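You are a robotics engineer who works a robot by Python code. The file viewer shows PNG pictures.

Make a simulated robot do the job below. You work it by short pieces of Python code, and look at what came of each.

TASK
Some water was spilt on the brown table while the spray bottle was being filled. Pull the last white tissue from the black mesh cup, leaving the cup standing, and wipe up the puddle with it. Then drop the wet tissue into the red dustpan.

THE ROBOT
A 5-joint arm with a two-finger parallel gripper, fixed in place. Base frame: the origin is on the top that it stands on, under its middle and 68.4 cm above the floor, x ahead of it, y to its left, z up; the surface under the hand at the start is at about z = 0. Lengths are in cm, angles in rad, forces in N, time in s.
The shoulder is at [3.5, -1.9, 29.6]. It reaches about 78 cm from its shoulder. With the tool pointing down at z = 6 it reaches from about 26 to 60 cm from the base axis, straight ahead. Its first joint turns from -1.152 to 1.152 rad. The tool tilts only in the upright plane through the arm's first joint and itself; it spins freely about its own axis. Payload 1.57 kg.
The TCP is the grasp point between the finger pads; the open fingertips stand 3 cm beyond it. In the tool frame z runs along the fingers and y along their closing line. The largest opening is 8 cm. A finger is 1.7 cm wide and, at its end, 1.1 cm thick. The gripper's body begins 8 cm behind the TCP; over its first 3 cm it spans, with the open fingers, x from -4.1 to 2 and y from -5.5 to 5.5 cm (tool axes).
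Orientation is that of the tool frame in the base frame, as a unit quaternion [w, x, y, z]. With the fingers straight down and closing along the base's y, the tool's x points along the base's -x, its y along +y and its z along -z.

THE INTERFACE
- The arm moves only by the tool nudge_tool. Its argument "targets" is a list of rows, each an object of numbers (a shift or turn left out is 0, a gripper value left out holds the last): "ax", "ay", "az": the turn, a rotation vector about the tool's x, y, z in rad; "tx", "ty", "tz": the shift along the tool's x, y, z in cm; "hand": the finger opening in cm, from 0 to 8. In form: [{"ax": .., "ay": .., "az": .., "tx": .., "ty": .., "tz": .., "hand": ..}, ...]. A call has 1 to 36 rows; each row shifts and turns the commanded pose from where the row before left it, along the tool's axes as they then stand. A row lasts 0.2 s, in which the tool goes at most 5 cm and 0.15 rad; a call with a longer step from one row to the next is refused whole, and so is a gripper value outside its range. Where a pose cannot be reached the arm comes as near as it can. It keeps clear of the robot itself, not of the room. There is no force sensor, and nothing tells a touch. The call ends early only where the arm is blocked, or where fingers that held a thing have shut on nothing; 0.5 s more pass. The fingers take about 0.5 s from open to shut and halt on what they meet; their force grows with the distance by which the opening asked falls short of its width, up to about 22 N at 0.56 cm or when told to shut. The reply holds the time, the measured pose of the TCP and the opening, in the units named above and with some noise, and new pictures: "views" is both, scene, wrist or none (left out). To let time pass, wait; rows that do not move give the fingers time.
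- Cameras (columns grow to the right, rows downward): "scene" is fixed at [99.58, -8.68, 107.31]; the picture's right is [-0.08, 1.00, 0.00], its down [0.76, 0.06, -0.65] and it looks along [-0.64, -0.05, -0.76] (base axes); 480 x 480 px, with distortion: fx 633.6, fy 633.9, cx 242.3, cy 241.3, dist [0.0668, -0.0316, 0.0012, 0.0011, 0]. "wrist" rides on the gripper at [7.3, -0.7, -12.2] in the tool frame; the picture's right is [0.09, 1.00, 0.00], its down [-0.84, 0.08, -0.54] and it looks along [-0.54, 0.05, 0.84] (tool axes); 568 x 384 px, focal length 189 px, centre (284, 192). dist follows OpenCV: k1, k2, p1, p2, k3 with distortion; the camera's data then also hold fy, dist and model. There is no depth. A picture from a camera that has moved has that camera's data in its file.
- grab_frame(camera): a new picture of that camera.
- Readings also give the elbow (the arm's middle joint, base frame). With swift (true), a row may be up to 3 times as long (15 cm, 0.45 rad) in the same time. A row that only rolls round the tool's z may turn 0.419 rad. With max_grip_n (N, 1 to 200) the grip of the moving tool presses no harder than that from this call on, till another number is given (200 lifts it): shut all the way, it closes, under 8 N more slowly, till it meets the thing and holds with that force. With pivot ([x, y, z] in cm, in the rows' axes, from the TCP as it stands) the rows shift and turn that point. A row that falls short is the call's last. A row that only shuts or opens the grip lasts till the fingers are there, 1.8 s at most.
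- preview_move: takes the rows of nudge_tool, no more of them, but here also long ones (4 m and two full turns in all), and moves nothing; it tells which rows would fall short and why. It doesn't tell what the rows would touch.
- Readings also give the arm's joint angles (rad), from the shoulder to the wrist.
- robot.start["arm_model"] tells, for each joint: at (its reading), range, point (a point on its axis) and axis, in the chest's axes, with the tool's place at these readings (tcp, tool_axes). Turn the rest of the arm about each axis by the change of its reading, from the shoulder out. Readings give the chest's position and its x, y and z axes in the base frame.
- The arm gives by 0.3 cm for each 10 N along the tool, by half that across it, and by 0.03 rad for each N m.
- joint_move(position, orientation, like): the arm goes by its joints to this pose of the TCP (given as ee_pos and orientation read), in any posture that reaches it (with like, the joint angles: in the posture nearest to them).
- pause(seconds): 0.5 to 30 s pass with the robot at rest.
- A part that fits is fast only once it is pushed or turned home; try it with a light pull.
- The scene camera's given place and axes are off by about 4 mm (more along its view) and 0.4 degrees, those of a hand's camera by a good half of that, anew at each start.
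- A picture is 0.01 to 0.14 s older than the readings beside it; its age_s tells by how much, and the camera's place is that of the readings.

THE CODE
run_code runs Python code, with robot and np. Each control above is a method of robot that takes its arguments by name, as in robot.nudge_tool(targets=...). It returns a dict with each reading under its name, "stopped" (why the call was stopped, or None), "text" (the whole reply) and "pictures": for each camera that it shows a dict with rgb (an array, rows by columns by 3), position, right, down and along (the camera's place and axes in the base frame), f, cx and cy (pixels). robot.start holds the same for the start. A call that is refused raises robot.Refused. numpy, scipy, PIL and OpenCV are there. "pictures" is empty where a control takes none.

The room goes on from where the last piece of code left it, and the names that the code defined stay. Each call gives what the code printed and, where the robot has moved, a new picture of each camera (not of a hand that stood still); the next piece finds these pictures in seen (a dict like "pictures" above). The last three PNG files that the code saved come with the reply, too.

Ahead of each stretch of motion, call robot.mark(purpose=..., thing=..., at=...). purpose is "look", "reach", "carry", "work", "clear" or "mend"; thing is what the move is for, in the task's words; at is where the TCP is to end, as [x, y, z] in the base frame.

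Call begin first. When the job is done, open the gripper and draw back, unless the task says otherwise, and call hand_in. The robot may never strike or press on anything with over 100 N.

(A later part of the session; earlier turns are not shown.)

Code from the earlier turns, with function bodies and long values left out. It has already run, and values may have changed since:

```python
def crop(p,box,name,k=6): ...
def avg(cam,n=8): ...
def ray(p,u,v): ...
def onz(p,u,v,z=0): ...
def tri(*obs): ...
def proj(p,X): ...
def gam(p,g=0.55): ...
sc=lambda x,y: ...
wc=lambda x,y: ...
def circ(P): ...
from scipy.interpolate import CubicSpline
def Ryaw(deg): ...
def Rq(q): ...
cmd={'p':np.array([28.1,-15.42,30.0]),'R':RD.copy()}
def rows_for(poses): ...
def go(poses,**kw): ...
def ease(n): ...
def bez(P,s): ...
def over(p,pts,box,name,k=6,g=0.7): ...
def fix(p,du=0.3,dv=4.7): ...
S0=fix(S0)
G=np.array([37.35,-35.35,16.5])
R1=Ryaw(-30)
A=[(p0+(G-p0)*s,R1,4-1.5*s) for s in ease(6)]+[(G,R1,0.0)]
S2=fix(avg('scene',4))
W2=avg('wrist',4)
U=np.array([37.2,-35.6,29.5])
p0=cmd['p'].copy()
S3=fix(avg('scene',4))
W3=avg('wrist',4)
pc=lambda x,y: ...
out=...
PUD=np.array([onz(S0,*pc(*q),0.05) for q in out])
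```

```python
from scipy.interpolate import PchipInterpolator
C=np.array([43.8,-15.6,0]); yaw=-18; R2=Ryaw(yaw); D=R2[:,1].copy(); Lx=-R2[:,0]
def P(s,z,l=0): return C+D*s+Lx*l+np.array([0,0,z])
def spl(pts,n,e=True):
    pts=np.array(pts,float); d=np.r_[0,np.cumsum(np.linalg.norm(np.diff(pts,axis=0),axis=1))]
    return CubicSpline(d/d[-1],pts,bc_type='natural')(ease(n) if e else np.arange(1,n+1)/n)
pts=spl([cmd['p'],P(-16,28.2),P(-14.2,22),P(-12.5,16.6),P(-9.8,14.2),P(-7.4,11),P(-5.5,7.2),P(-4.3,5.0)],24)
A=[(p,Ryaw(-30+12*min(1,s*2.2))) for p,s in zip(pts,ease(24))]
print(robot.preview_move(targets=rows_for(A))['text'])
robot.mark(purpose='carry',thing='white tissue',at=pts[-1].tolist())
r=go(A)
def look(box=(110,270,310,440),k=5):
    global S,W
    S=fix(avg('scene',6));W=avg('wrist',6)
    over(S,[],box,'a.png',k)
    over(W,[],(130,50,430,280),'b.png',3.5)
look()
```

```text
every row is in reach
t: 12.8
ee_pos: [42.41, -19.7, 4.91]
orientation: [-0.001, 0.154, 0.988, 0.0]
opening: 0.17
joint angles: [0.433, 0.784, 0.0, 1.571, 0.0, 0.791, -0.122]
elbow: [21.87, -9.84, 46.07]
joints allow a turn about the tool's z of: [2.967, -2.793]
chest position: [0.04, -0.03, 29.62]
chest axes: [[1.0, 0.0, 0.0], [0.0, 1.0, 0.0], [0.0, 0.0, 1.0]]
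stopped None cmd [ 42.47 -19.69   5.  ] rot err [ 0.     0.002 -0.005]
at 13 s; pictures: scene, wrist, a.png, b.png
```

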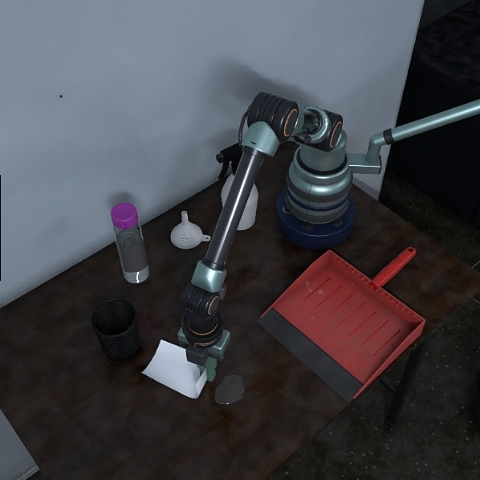

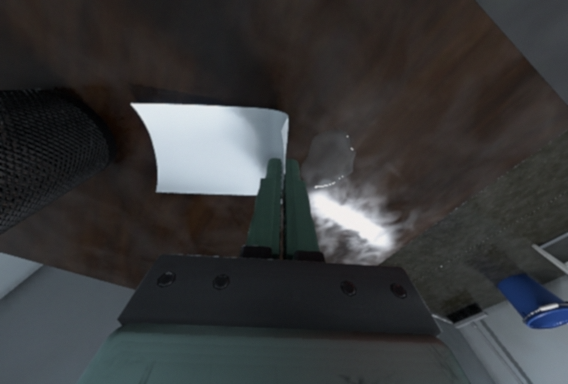

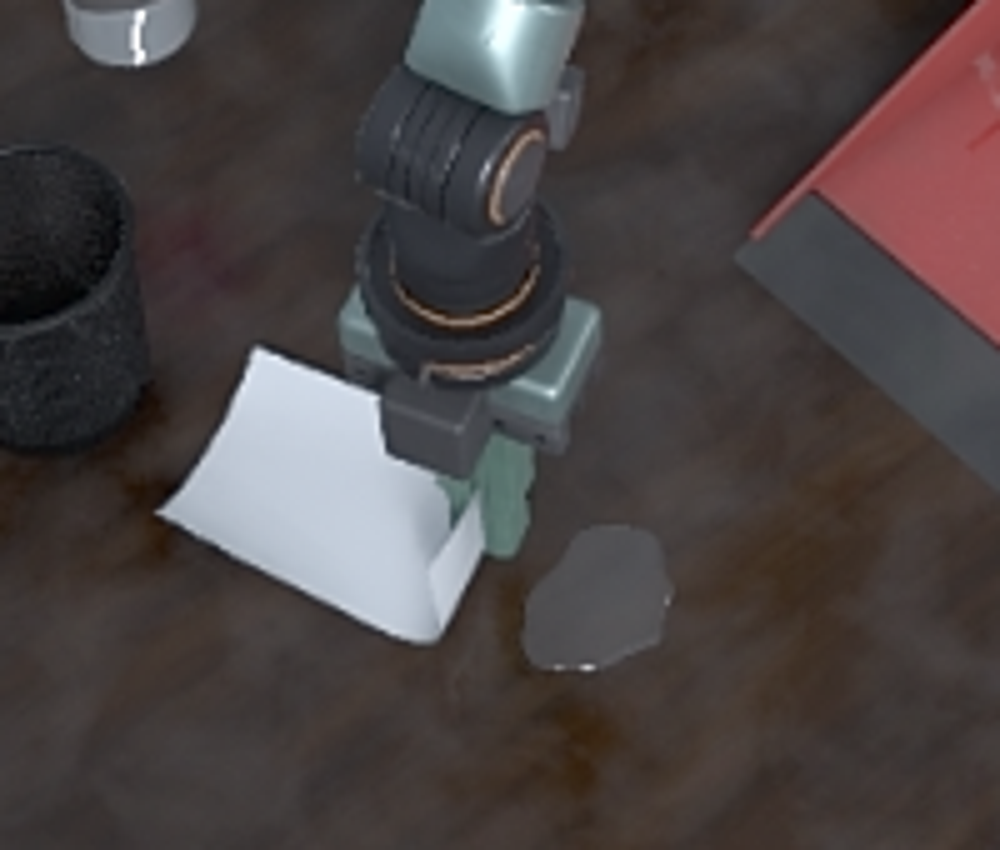

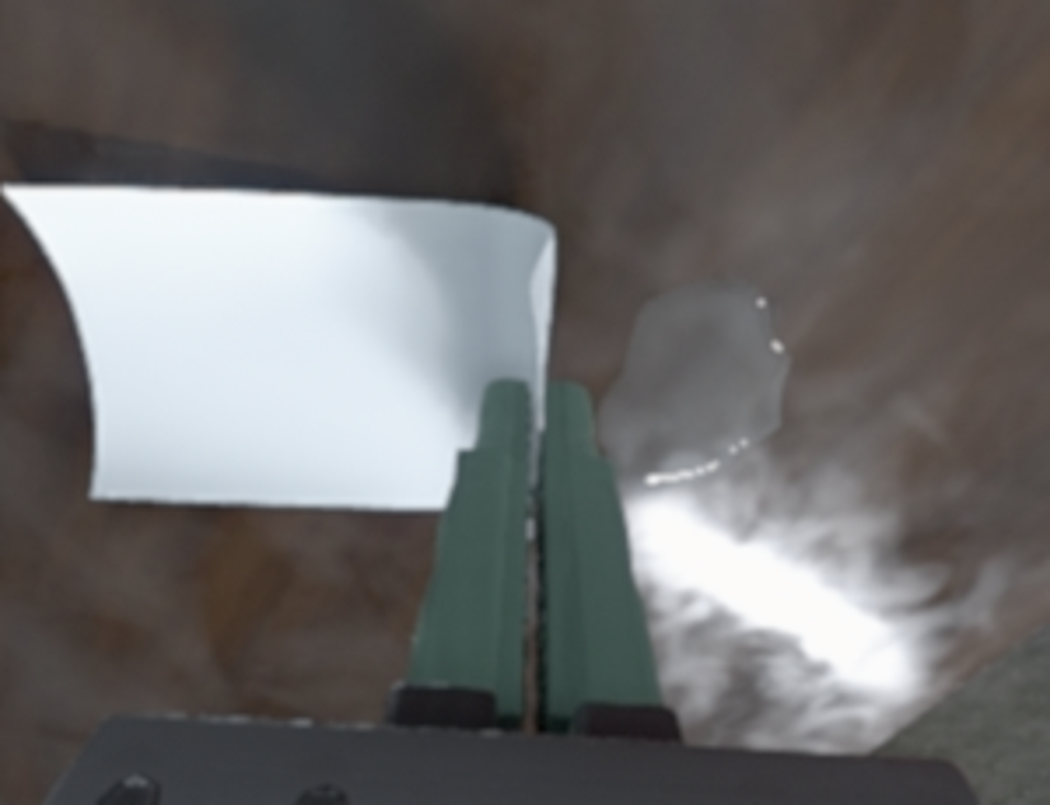

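```python
S4,W4=S,W
a=lambda x,y:(110+x/5-.5,270+y/5-.5); b=lambda x,y:(130+x/3.5-.5,50+y/3.5-.5)
print('corner',tri((S,*a(254,346)),(W,*b(2,185))),tri((S,*a(155,513)),(W,*b(90,498))))
print('pud tip',tri((S0,*pc(548,380)),(W,*b(790,360))),tri((W2,395+508/9-.5,70+255/9-.5),(W,*b(790,360))))
over(W,PUD,(280,110,380,210),'b.png',8)
```

```text
corner (array([ 35.1 , -29.7 ,   1.79]), [0.04, 0.04]) (array([ 42.51, -32.23,   1.88]), [0.04, 0.04])
pud tip (array([ 43.37, -12.9 ,   0.18]), [0.14, 0.14]) (array([ 43.13, -13.12,   0.38]), [0.16, 0.16])
at 13 s; pictures: b.png
```

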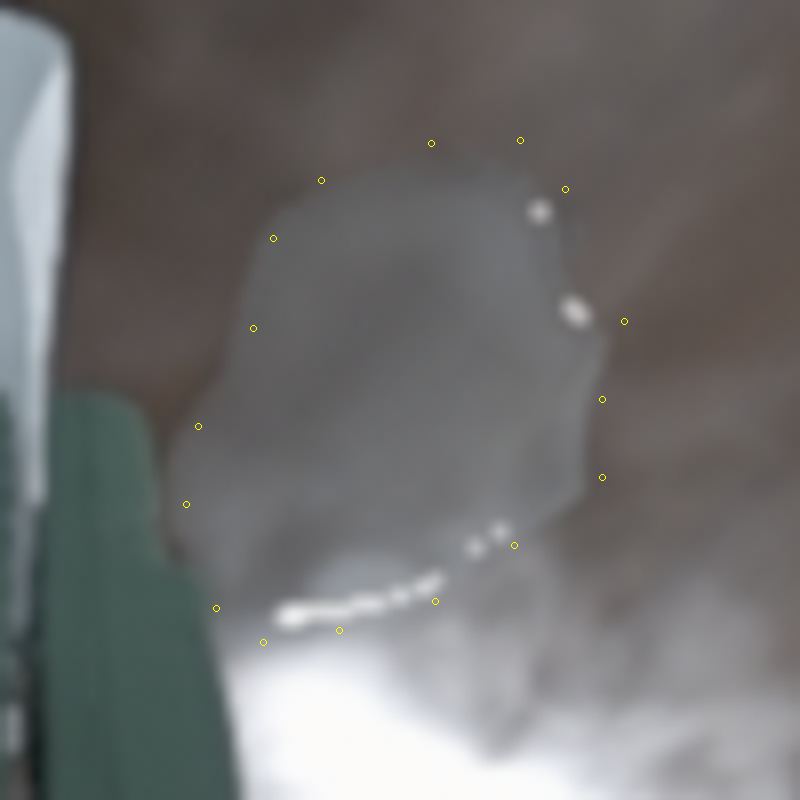

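```python
sz=[(-4.2,4.7),(-4.0,4.2),(-3.7,3.8),(-3.3,3.6)]+[(s,3.55) for s in np.linspace(-2.85,5.0,20)]
A=[(P(s,z,0.1*min(1,(i+1)/4)),R2) for i,(s,z) in enumerate(sz)]
robot.mark(purpose='work',thing='puddle',at=A[-1][0].tolist())
r=go(A)
look((140,290,320,450))
```

```text
t: 18.0
ee_pos: [45.44, -10.8, 3.48]
orientation: [-0.001, 0.154, 0.988, 0.0]
opening: 0.17
joint angles: [0.234, 0.82, 0.0, 1.567, 0.0, 0.757, 0.077]
elbow: [23.71, -5.73, 45.56]
joints allow a turn about the tool's z of: [2.793, -2.967]
chest position: [0.04, -0.03, 29.62]
chest axes: [[1.0, 0.0, 0.0], [0.0, 1.0, 0.0], [0.0, 0.0, 1.0]]
stopped None cmd [ 45.44 -10.88   3.55] rot err [ 0.     0.002 -0.005]
at 18 s; pictures: scene, wrist, a.png, b.png
```

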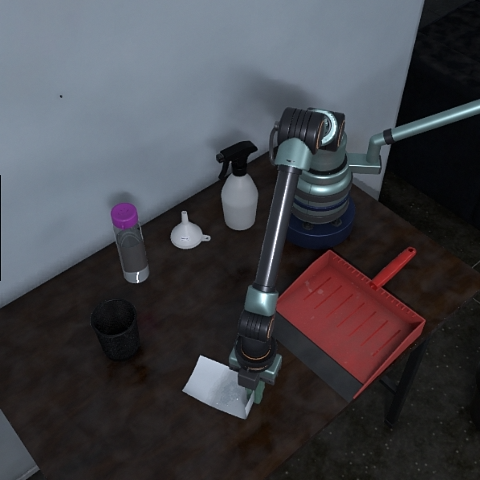

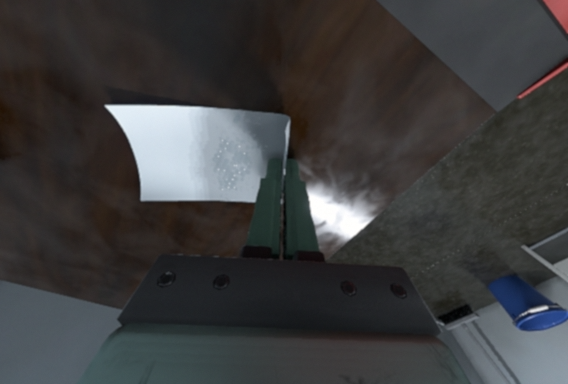

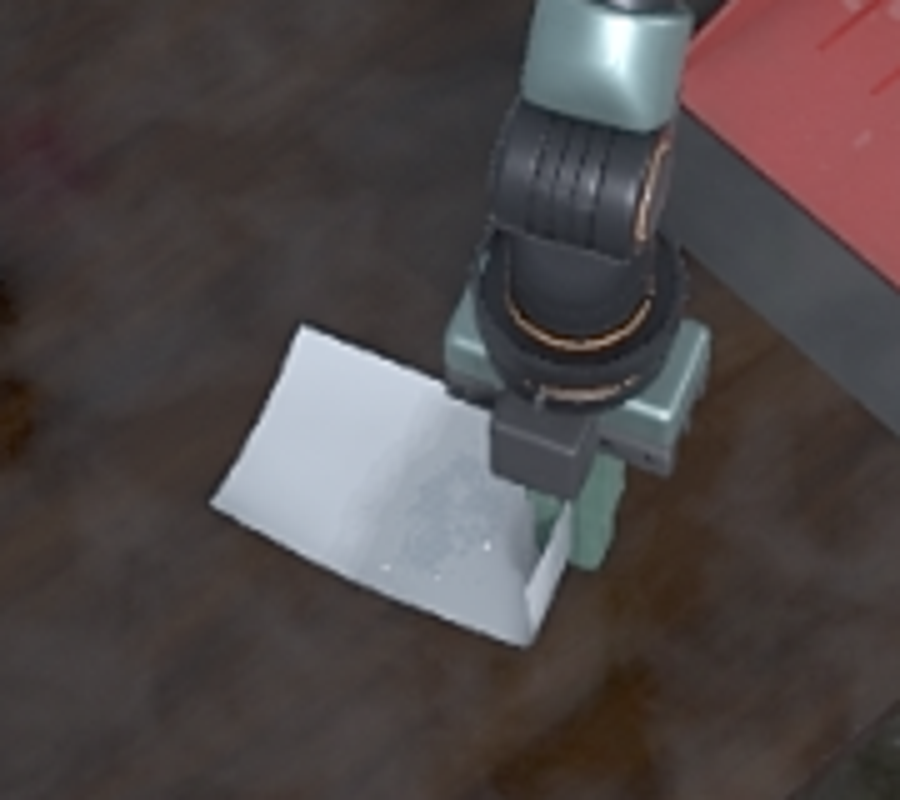

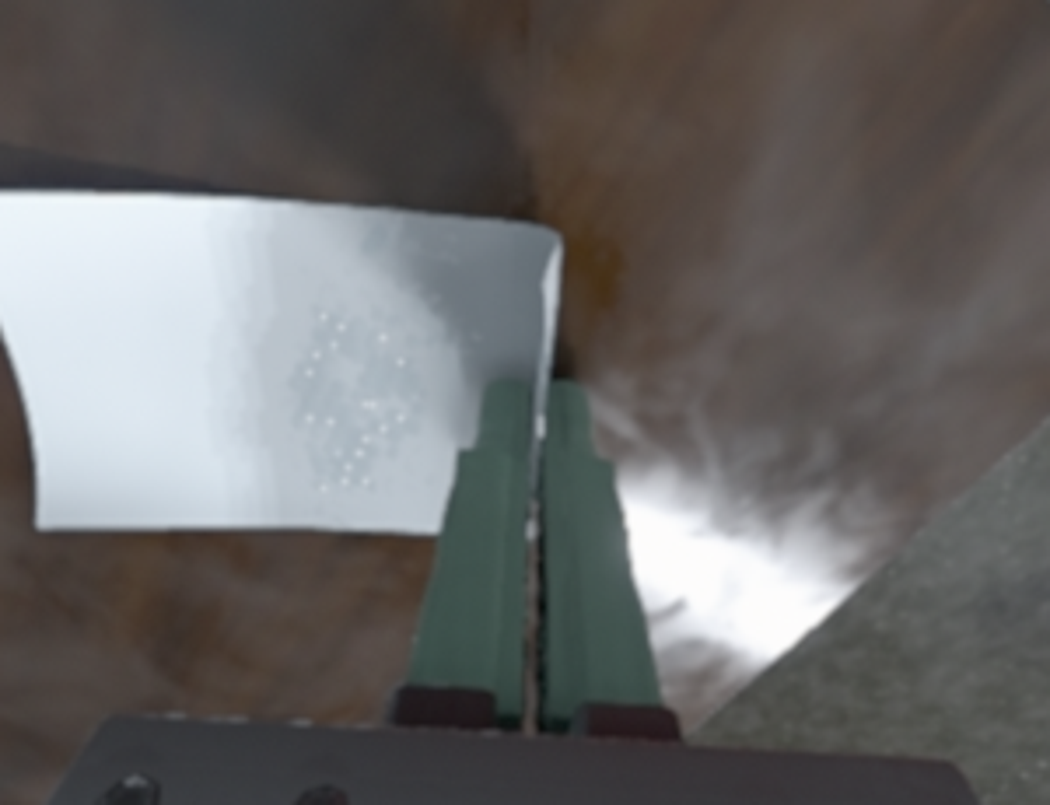

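```python
A=[(P(s,3.55,0.1),R2) for s in np.linspace(5.25,8.5,14)]
robot.mark(purpose='work',thing='puddle',at=A[-1][0].tolist())
r=go(A)
def look(box=(140,290,320,450),k=5,wb=(90,50,390,280)):
    global S,W
    S=fix(avg('scene',6));W=avg('wrist',6)
    over(S,[],box,'a.png',k)
    over(W,[],wb,'b.png',3.5)
look()
```

```text
t: 21.2
ee_pos: [46.69, -7.71, 3.56]
orientation: [-0.001, 0.154, 0.988, 0.0]
opening: 0.17
joint angles: [0.162, 0.831, 0.0, 1.543, 0.0, 0.771, 0.148]
elbow: [24.15, -4.09, 45.55]
joints allow a turn about the tool's z of: [2.793, -3.142]
chest position: [0.04, -0.03, 29.62]
chest axes: [[1.0, 0.0, 0.0], [0.0, 1.0, 0.0], [0.0, 0.0, 1.0]]
stopped None cmd [46.52 -7.55  3.55] rot err [ 0.     0.002 -0.005]
at 21 s; pictures: scene, wrist, a.png, b.png
```

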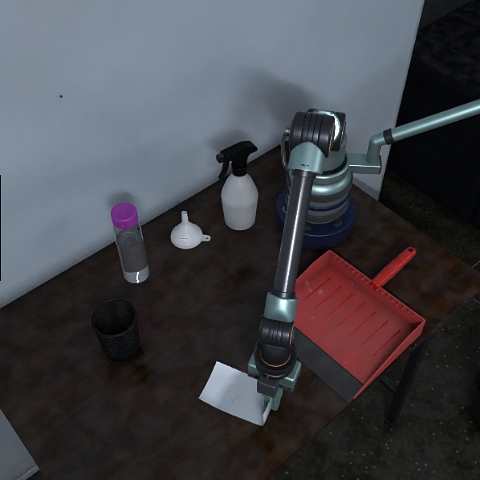

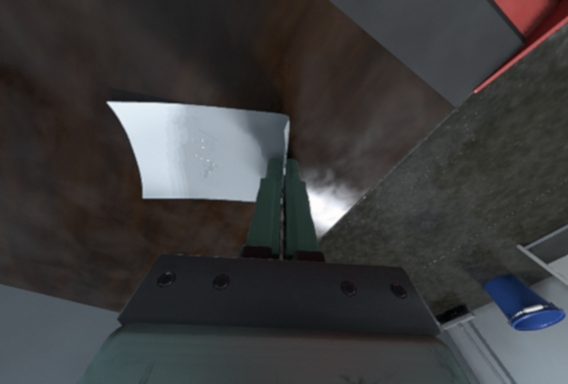

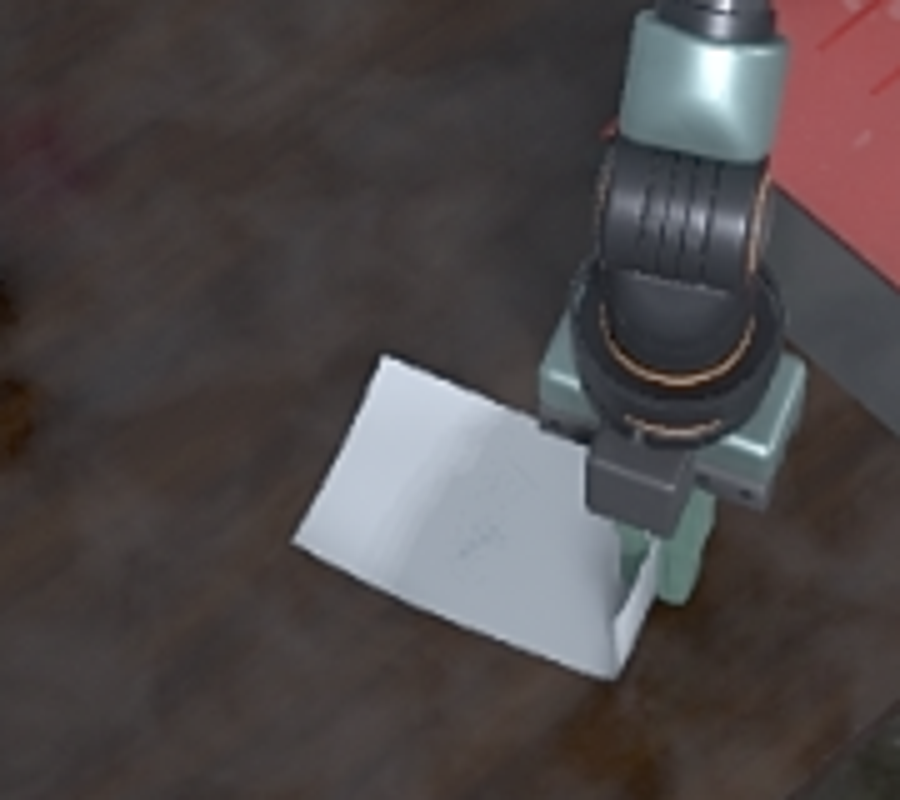

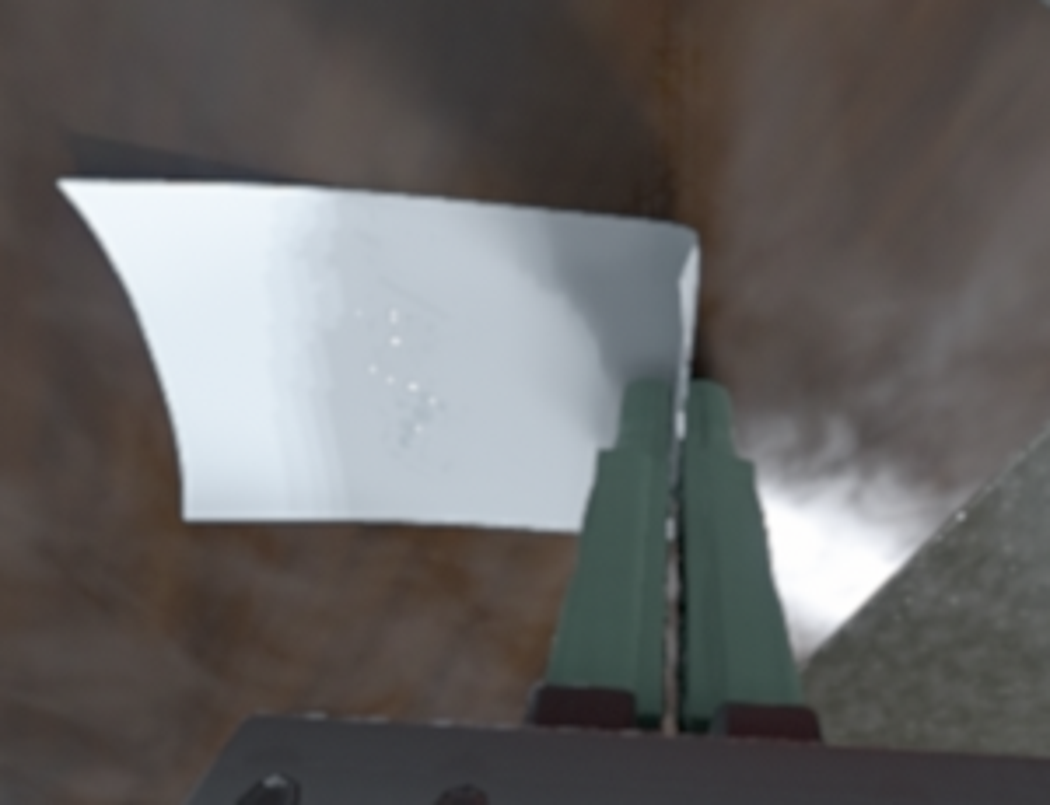

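```python
robot.pause(seconds=3)
look()
```

```text
at 24 s; pictures: scene, wrist, a.png, b.png
```

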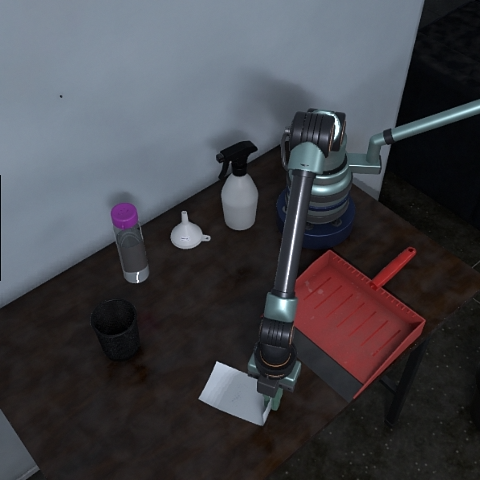

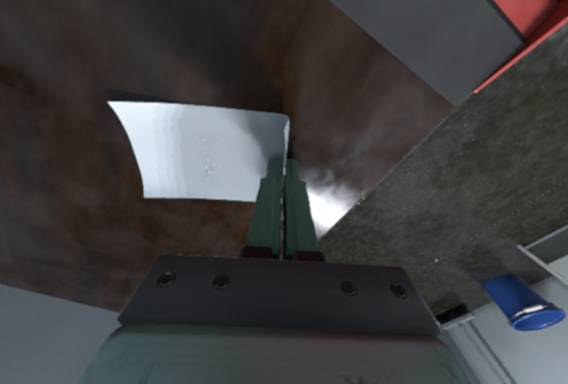

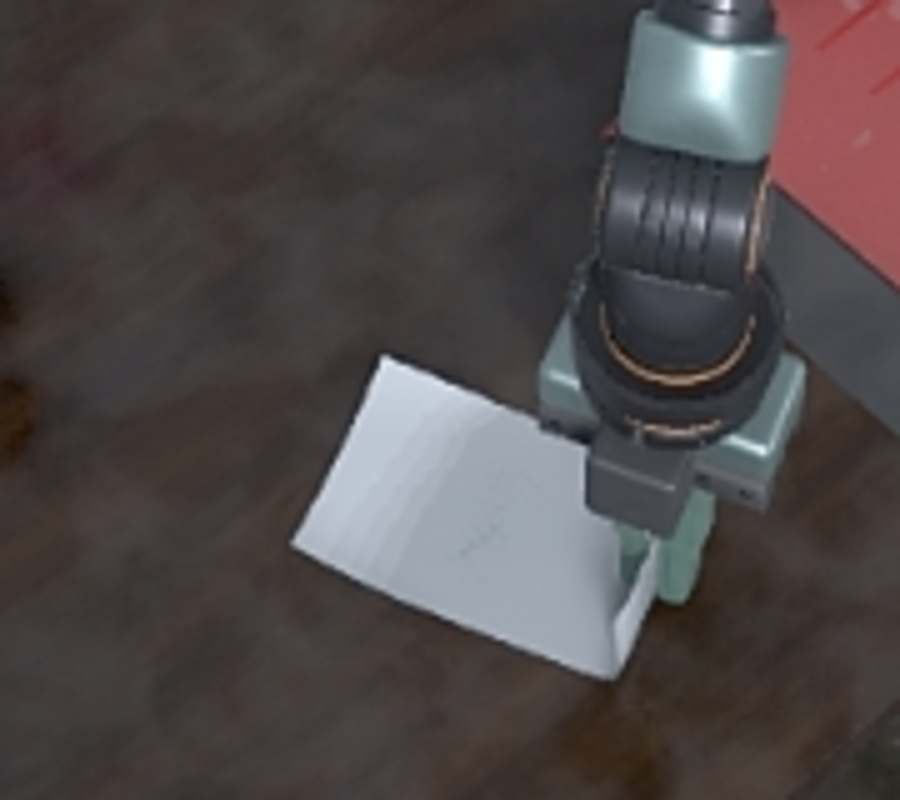

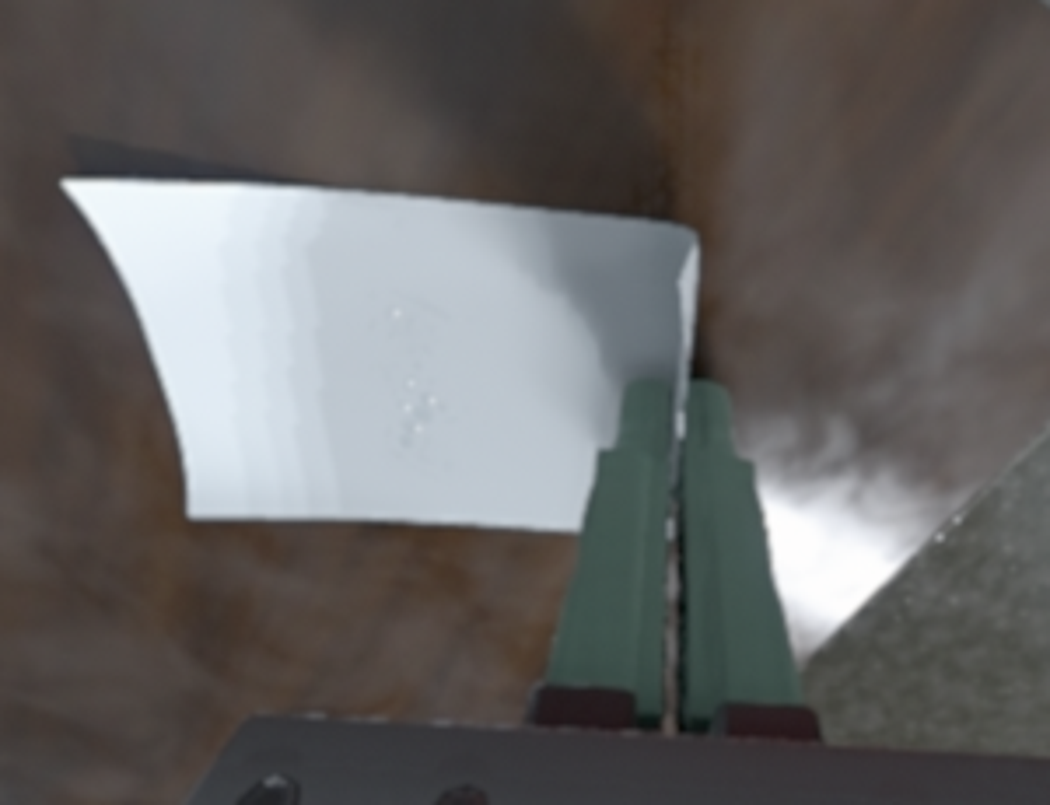

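```python
print('edge',onz(W,453,107,0),onz(W,325,236,0))
ss=np.r_[np.linspace(8.75,13,18),np.linspace(13.4,17,9)]
A=[]
for s in ss:
    u=(s-8.5)/8.5
    A.append((P(s,3.55,0.1-1.8*u**2),Ryaw(-18+7*u**1.5)))
print(A[-1][0])
robot.mark(purpose='work',thing='puddle',at=A[-1][0].tolist())
r=go(A)
look((180,320,350,470),6,(20,50,320,280))
```

```text
edge [44.71214748  6.05796708  0.        ] [56.40099582 -4.95669993  0.        ]
[47.43649283  1.09328967  3.55      ]
t: 30.2
ee_pos: [47.57, 1.24, 3.48]
orientation: [0.0, 0.097, 0.995, 0.0]
opening: 0.17
joint angles: [-0.026, 0.838, 0.0, 1.531, 0.0, 0.771, 0.22]
elbow: [24.91, 0.58, 45.09]
joints allow a turn about the tool's z of: [2.793, -3.142]
chest position: [0.04, -0.03, 29.62]
chest axes: [[1.0, 0.0, 0.0], [0.0, 1.0, 0.0], [0.0, 0.0, 1.0]]
stopped None cmd [47.44  1.09  3.55] rot err [0.    0.    0.002]
at 30 s; pictures: scene, wrist, a.png, b.png
```

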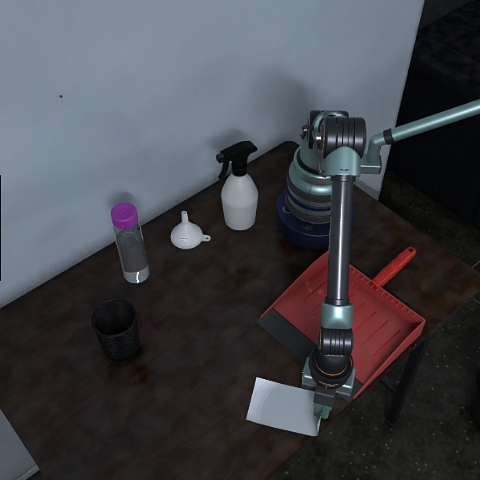

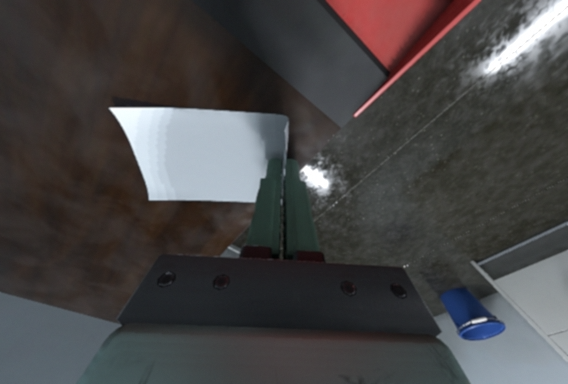

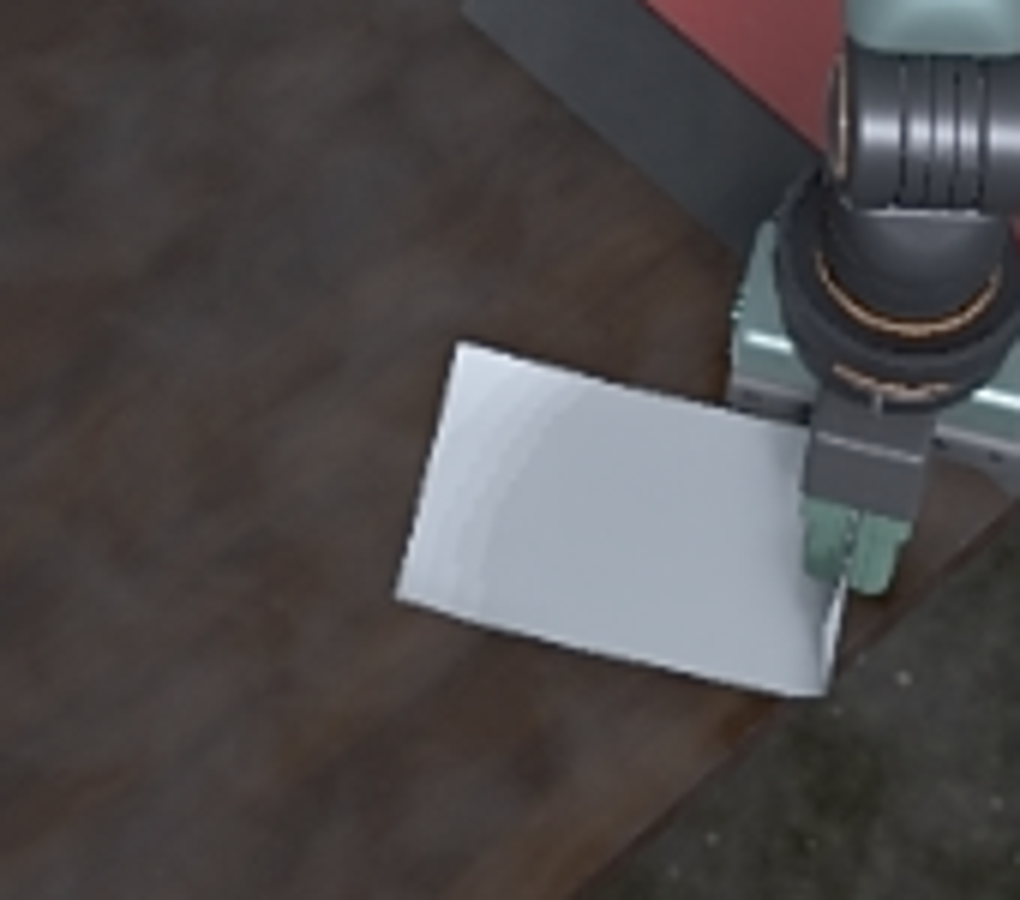

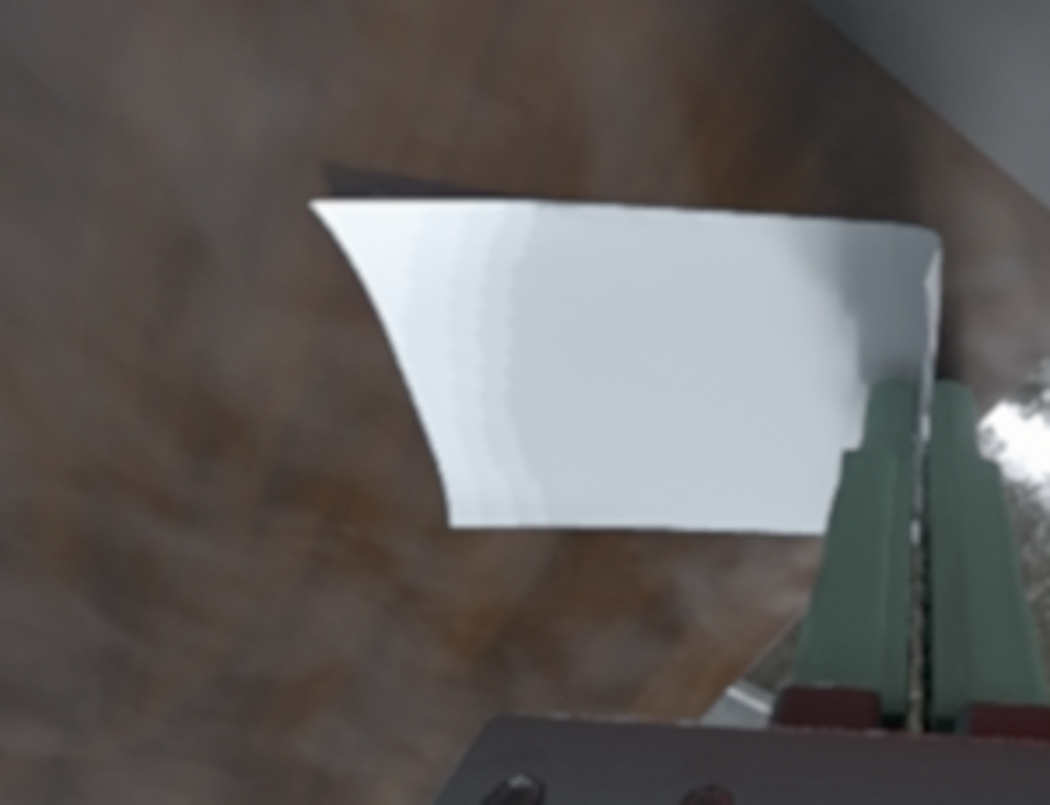

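```python
DC=np.array([27.3,6.0,0]); R3=Ryaw(-40); D3=R3[:,1].copy()
def Q(s,z): return DC+D3*s+np.array([0,0,z])
p0=cmd['p'].copy()
n=18
A=[(bez([p0,[46,-2.5,17],[38,-1,23],Q(-5.5,18.5)],s),Ryaw(-11-29*s)) for s in ease(n)]
B=[(bez([Q(-5.5,18.5),Q(-5.5,15.5),Q(0.5,14),Q(2.5,8.0)],s),R3) for s in ease(11)]
print(robot.preview_move(targets=rows_for(A+B))['text'])
print(np.array([a[0] for a in A+B]).round(1))
over(S0,[Q(s,0.5)+R3[:,0]*l for s in(-8.8,0,8.8) for l in (-4.4,4.4)],(240,230,440,410),'a.png',5)
```

```text
every row is in reach
[[47.4  1.   3.9]
 [47.3  0.7  4.9]
 [47.   0.4  6.4]
 [46.6 -0.   8.3]
 [45.9 -0.4 10.3]
 [45.  -0.7 12.5]
 [43.8 -0.9 14.5]
 [42.2 -1.  16.3]
 [40.4 -1.  17.8]
 [38.3 -0.8 18.9]
 [36.  -0.4 19.6]
 [33.6 -0.1 19.9]
 [31.2  0.4 19.9]
 [28.9  0.8 19.7]
 [26.8  1.2 19.3]
 [25.2  1.5 18.9]
 [24.1  1.7 18.6]
 [23.8  1.8 18.5]
 [23.8  1.8 18.3]
 [23.8  1.9 17.7]
 [24.1  2.2 17. ]
 [24.6  2.8 16. ]
 [25.4  3.7 15. ]
 [26.3  4.8 13.7]
 [27.2  5.9 12.4]
 [28.   6.8 10.9]
 [28.5  7.4  9.5]
 [28.8  7.8  8.4]
 [28.9  7.9  8. ]]
at 30 s; pictures: scene, wrist, a.png
```

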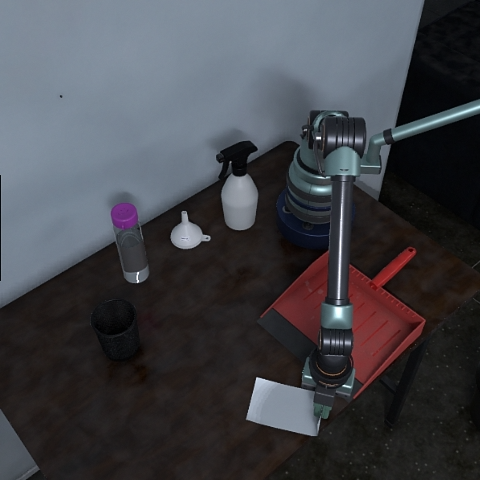

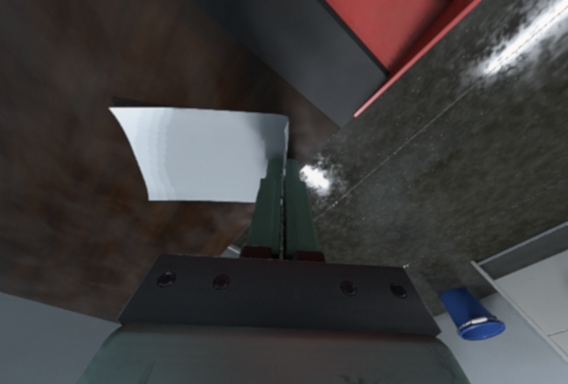

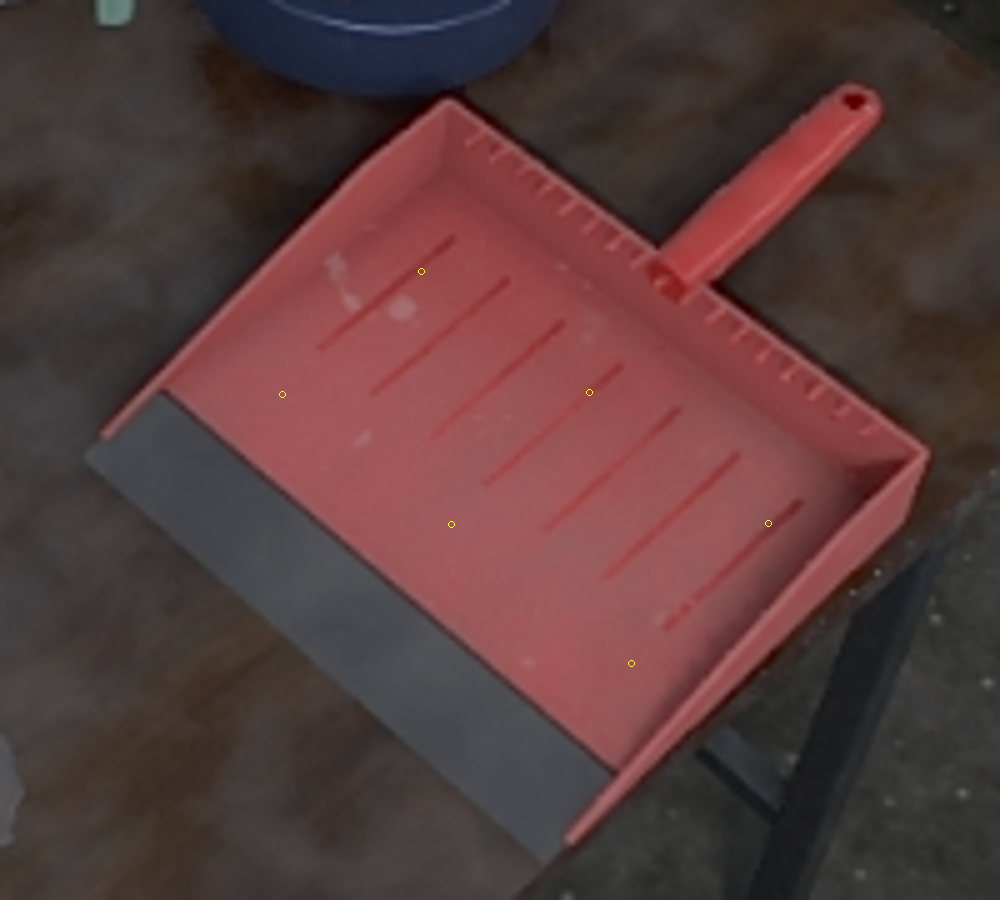

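```python
robot.mark(purpose='carry',thing='wet tissue',at=Q(2.5,8.0).tolist())
r=go(A)
look((190,230,440,460),4,(120,30,420,280))
S=fix(avg('scene',12))
d=np.asarray(S['rgb'])-np.asarray(S0['rgb']); d-=np.median(d[380:470,100:200],axis=(0,1))
crop(np.clip(128+10*d,0,255),(170,340,350,460),'d.png',5)
```

```text
t: 34.1
ee_pos: [23.78, 1.76, 18.55]
orientation: [0.001, 0.342, 0.94, 0.0]
opening: 0.17
joint angles: [-0.075, -0.358, 0.0, 2.51, 0.0, 0.99, 0.773]
elbow: [-2.65, -0.16, 54.47]
joints allow a turn about the tool's z of: [2.094, -3.665]
chest position: [0.04, -0.03, 29.62]
chest axes: [[1.0, 0.0, 0.0], [0.0, 1.0, 0.0], [0.0, 0.0, 1.0]]
stopped None cmd [23.76  1.79 18.5 ] rot err [-0.001 -0.002 -0.   ]
at 35 s; pictures: scene, wrist, a.png, b.png, d.png
```

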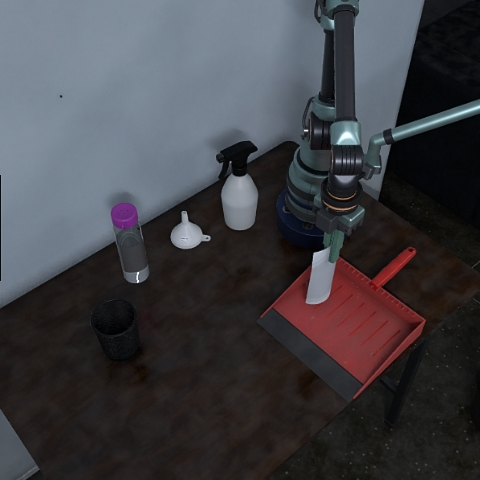

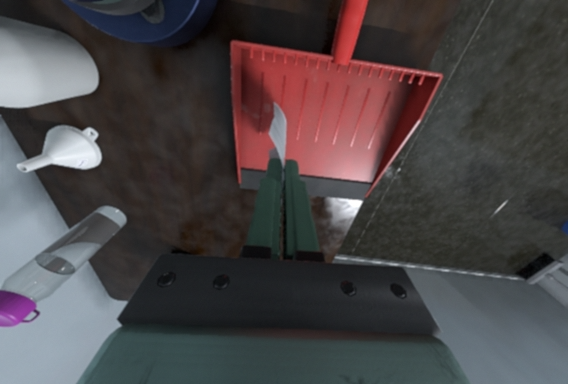

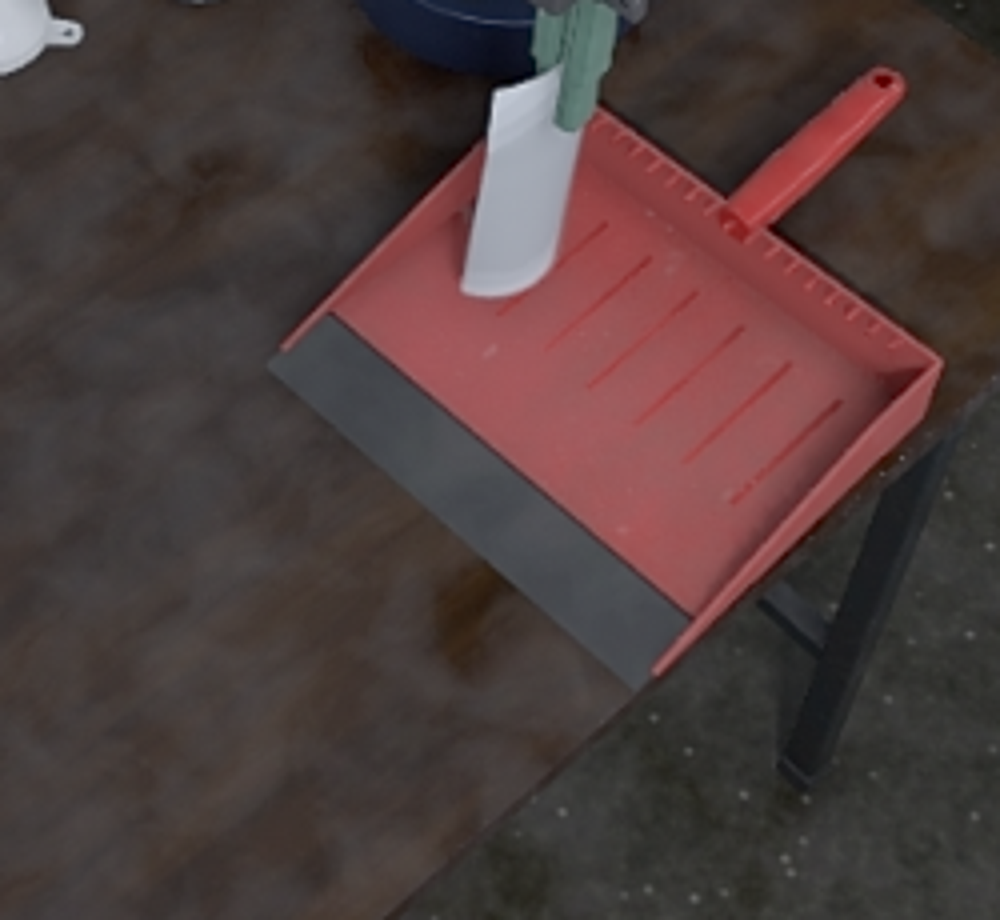

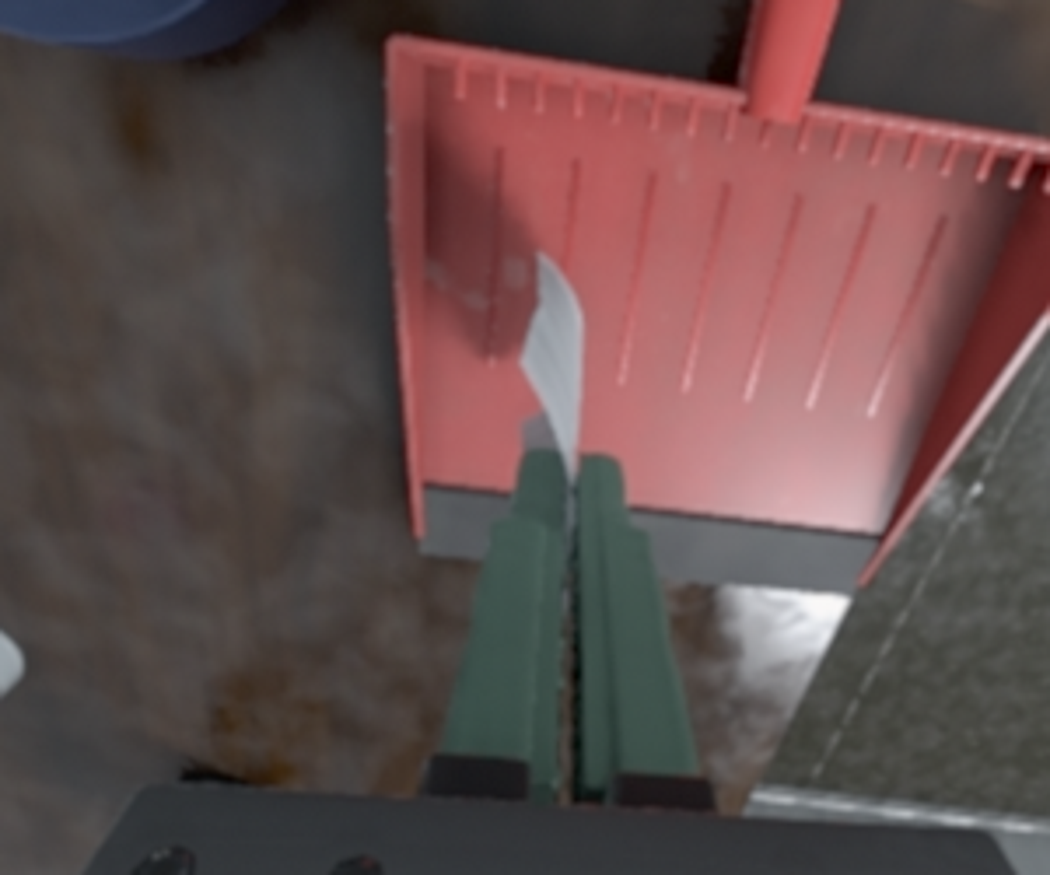

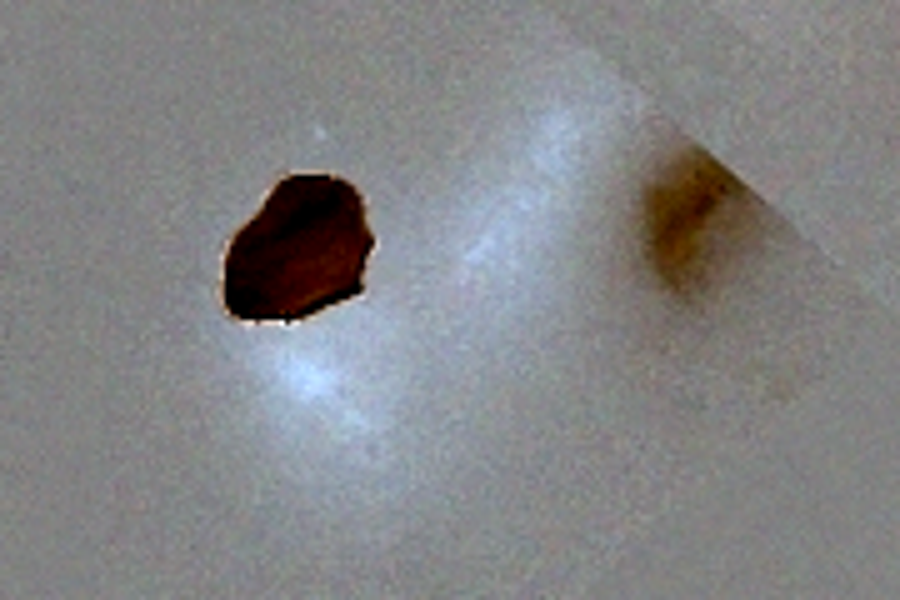

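```python
S=fix(avg('scene',24))
def enh(p,box,name,k=8,g=6):
    x=np.asarray(p['rgb'],float); m=np.median(x[box[1]:box[3],box[0]:box[2]]); crop(np.clip(110+g*(x-m),0,255),box,name,k)
enh(S,(195,350,325,440),'a.png'); enh(S0,(195,350,325,440),'b.png')
d=np.asarray(S['rgb'])-np.asarray(S3['rgb']); d-=np.median(d[380:470,100:200],axis=(0,1))
crop(np.clip(128+10*d,0,255),(170,340,350,460),'d.png',5)
```

```text
at 35 s; pictures: a.png, b.png, d.png
```

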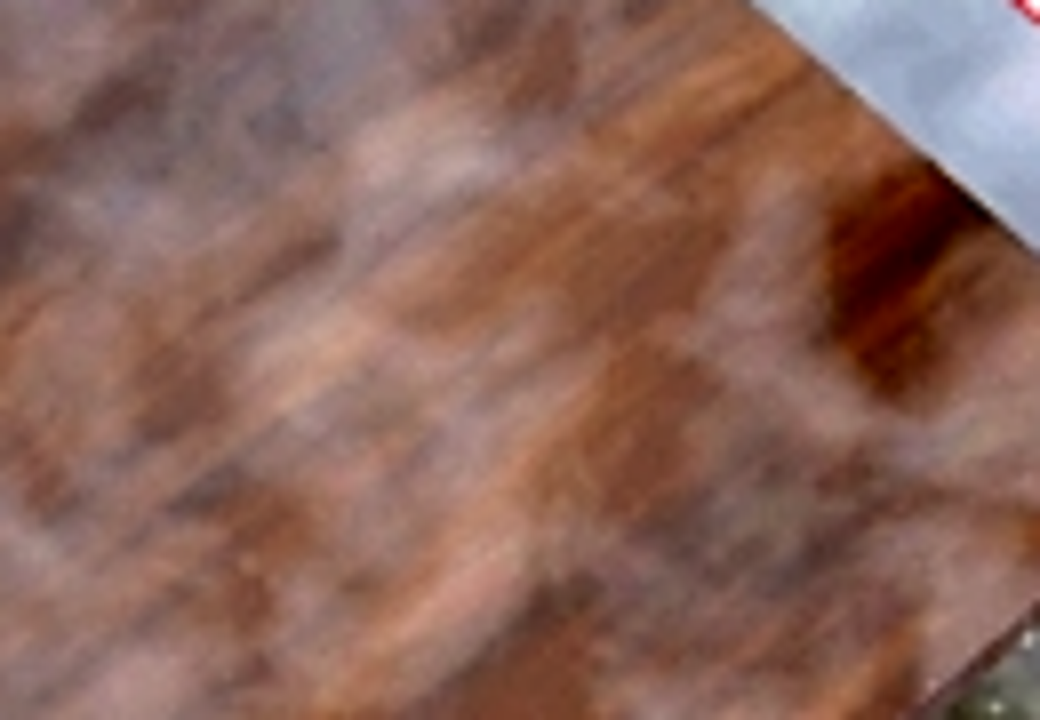

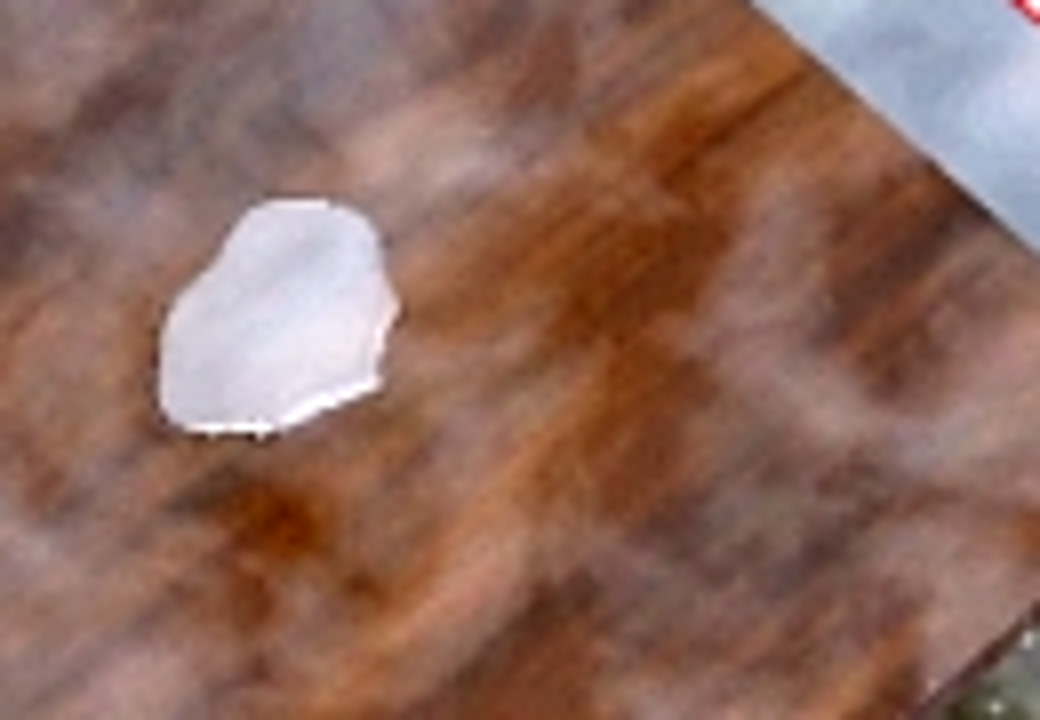

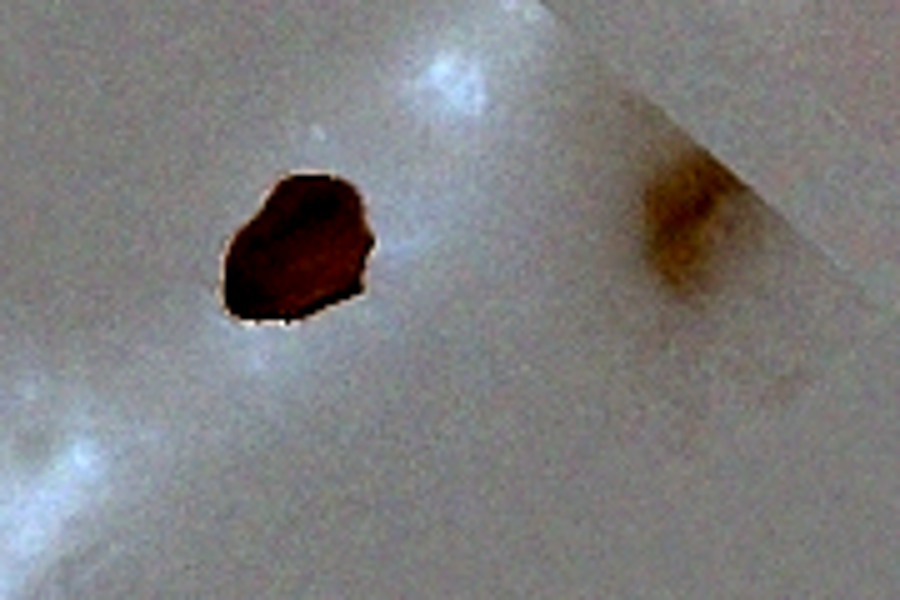

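```python
r=go(B)
E=Q(3.0,21)
robot.mark(purpose='clear',thing='wet tissue',at=E.tolist())
r=go([(cmd['p'].copy(),R3,5.0)])
look((240,220,440,420),4.5,(120,30,420,280))
```

```text
t: 37.5
ee_pos: [29.2, 8.03, 7.93]
orientation: [0.0, 0.342, 0.94, -0.001]
opening: 0.17
joint angles: [-0.267, 0.241, 0.0, 2.354, 0.0, 0.545, 0.965]
elbow: [11.81, 3.5, 54.2]
joints allow a turn about the tool's z of: [1.92, -3.84]
chest position: [0.04, -0.03, 29.62]
chest axes: [[1.0, 0.0, 0.0], [0.0, 1.0, 0.0], [0.0, 0.0, 1.0]]
stopped None cmd [28.91  7.92  8.  ] rot err [ 0.002 -0.001 -0.   ]
t: 38.2
ee_pos: [29.19, 8.02, 7.91]
orientation: [0.0, 0.342, 0.94, -0.001]
opening: 4.96
joint angles: [-0.267, 0.243, 0.0, 2.354, 0.0, 0.545, 0.965]
elbow: [11.81, 3.5, 54.2]
joints allow a turn about the tool's z of: [1.92, -3.84]
chest position: [0.04, -0.03, 29.62]
chest axes: [[1.0, 0.0, 0.0], [0.0, 1.0, 0.0], [0.0, 0.0, 1.0]]
stopped None cmd [28.91  7.92  8.  ] rot err [ 0.002 -0.001 -0.   ]
at 38 s; pictures: scene, wrist, a.png, b.png
```

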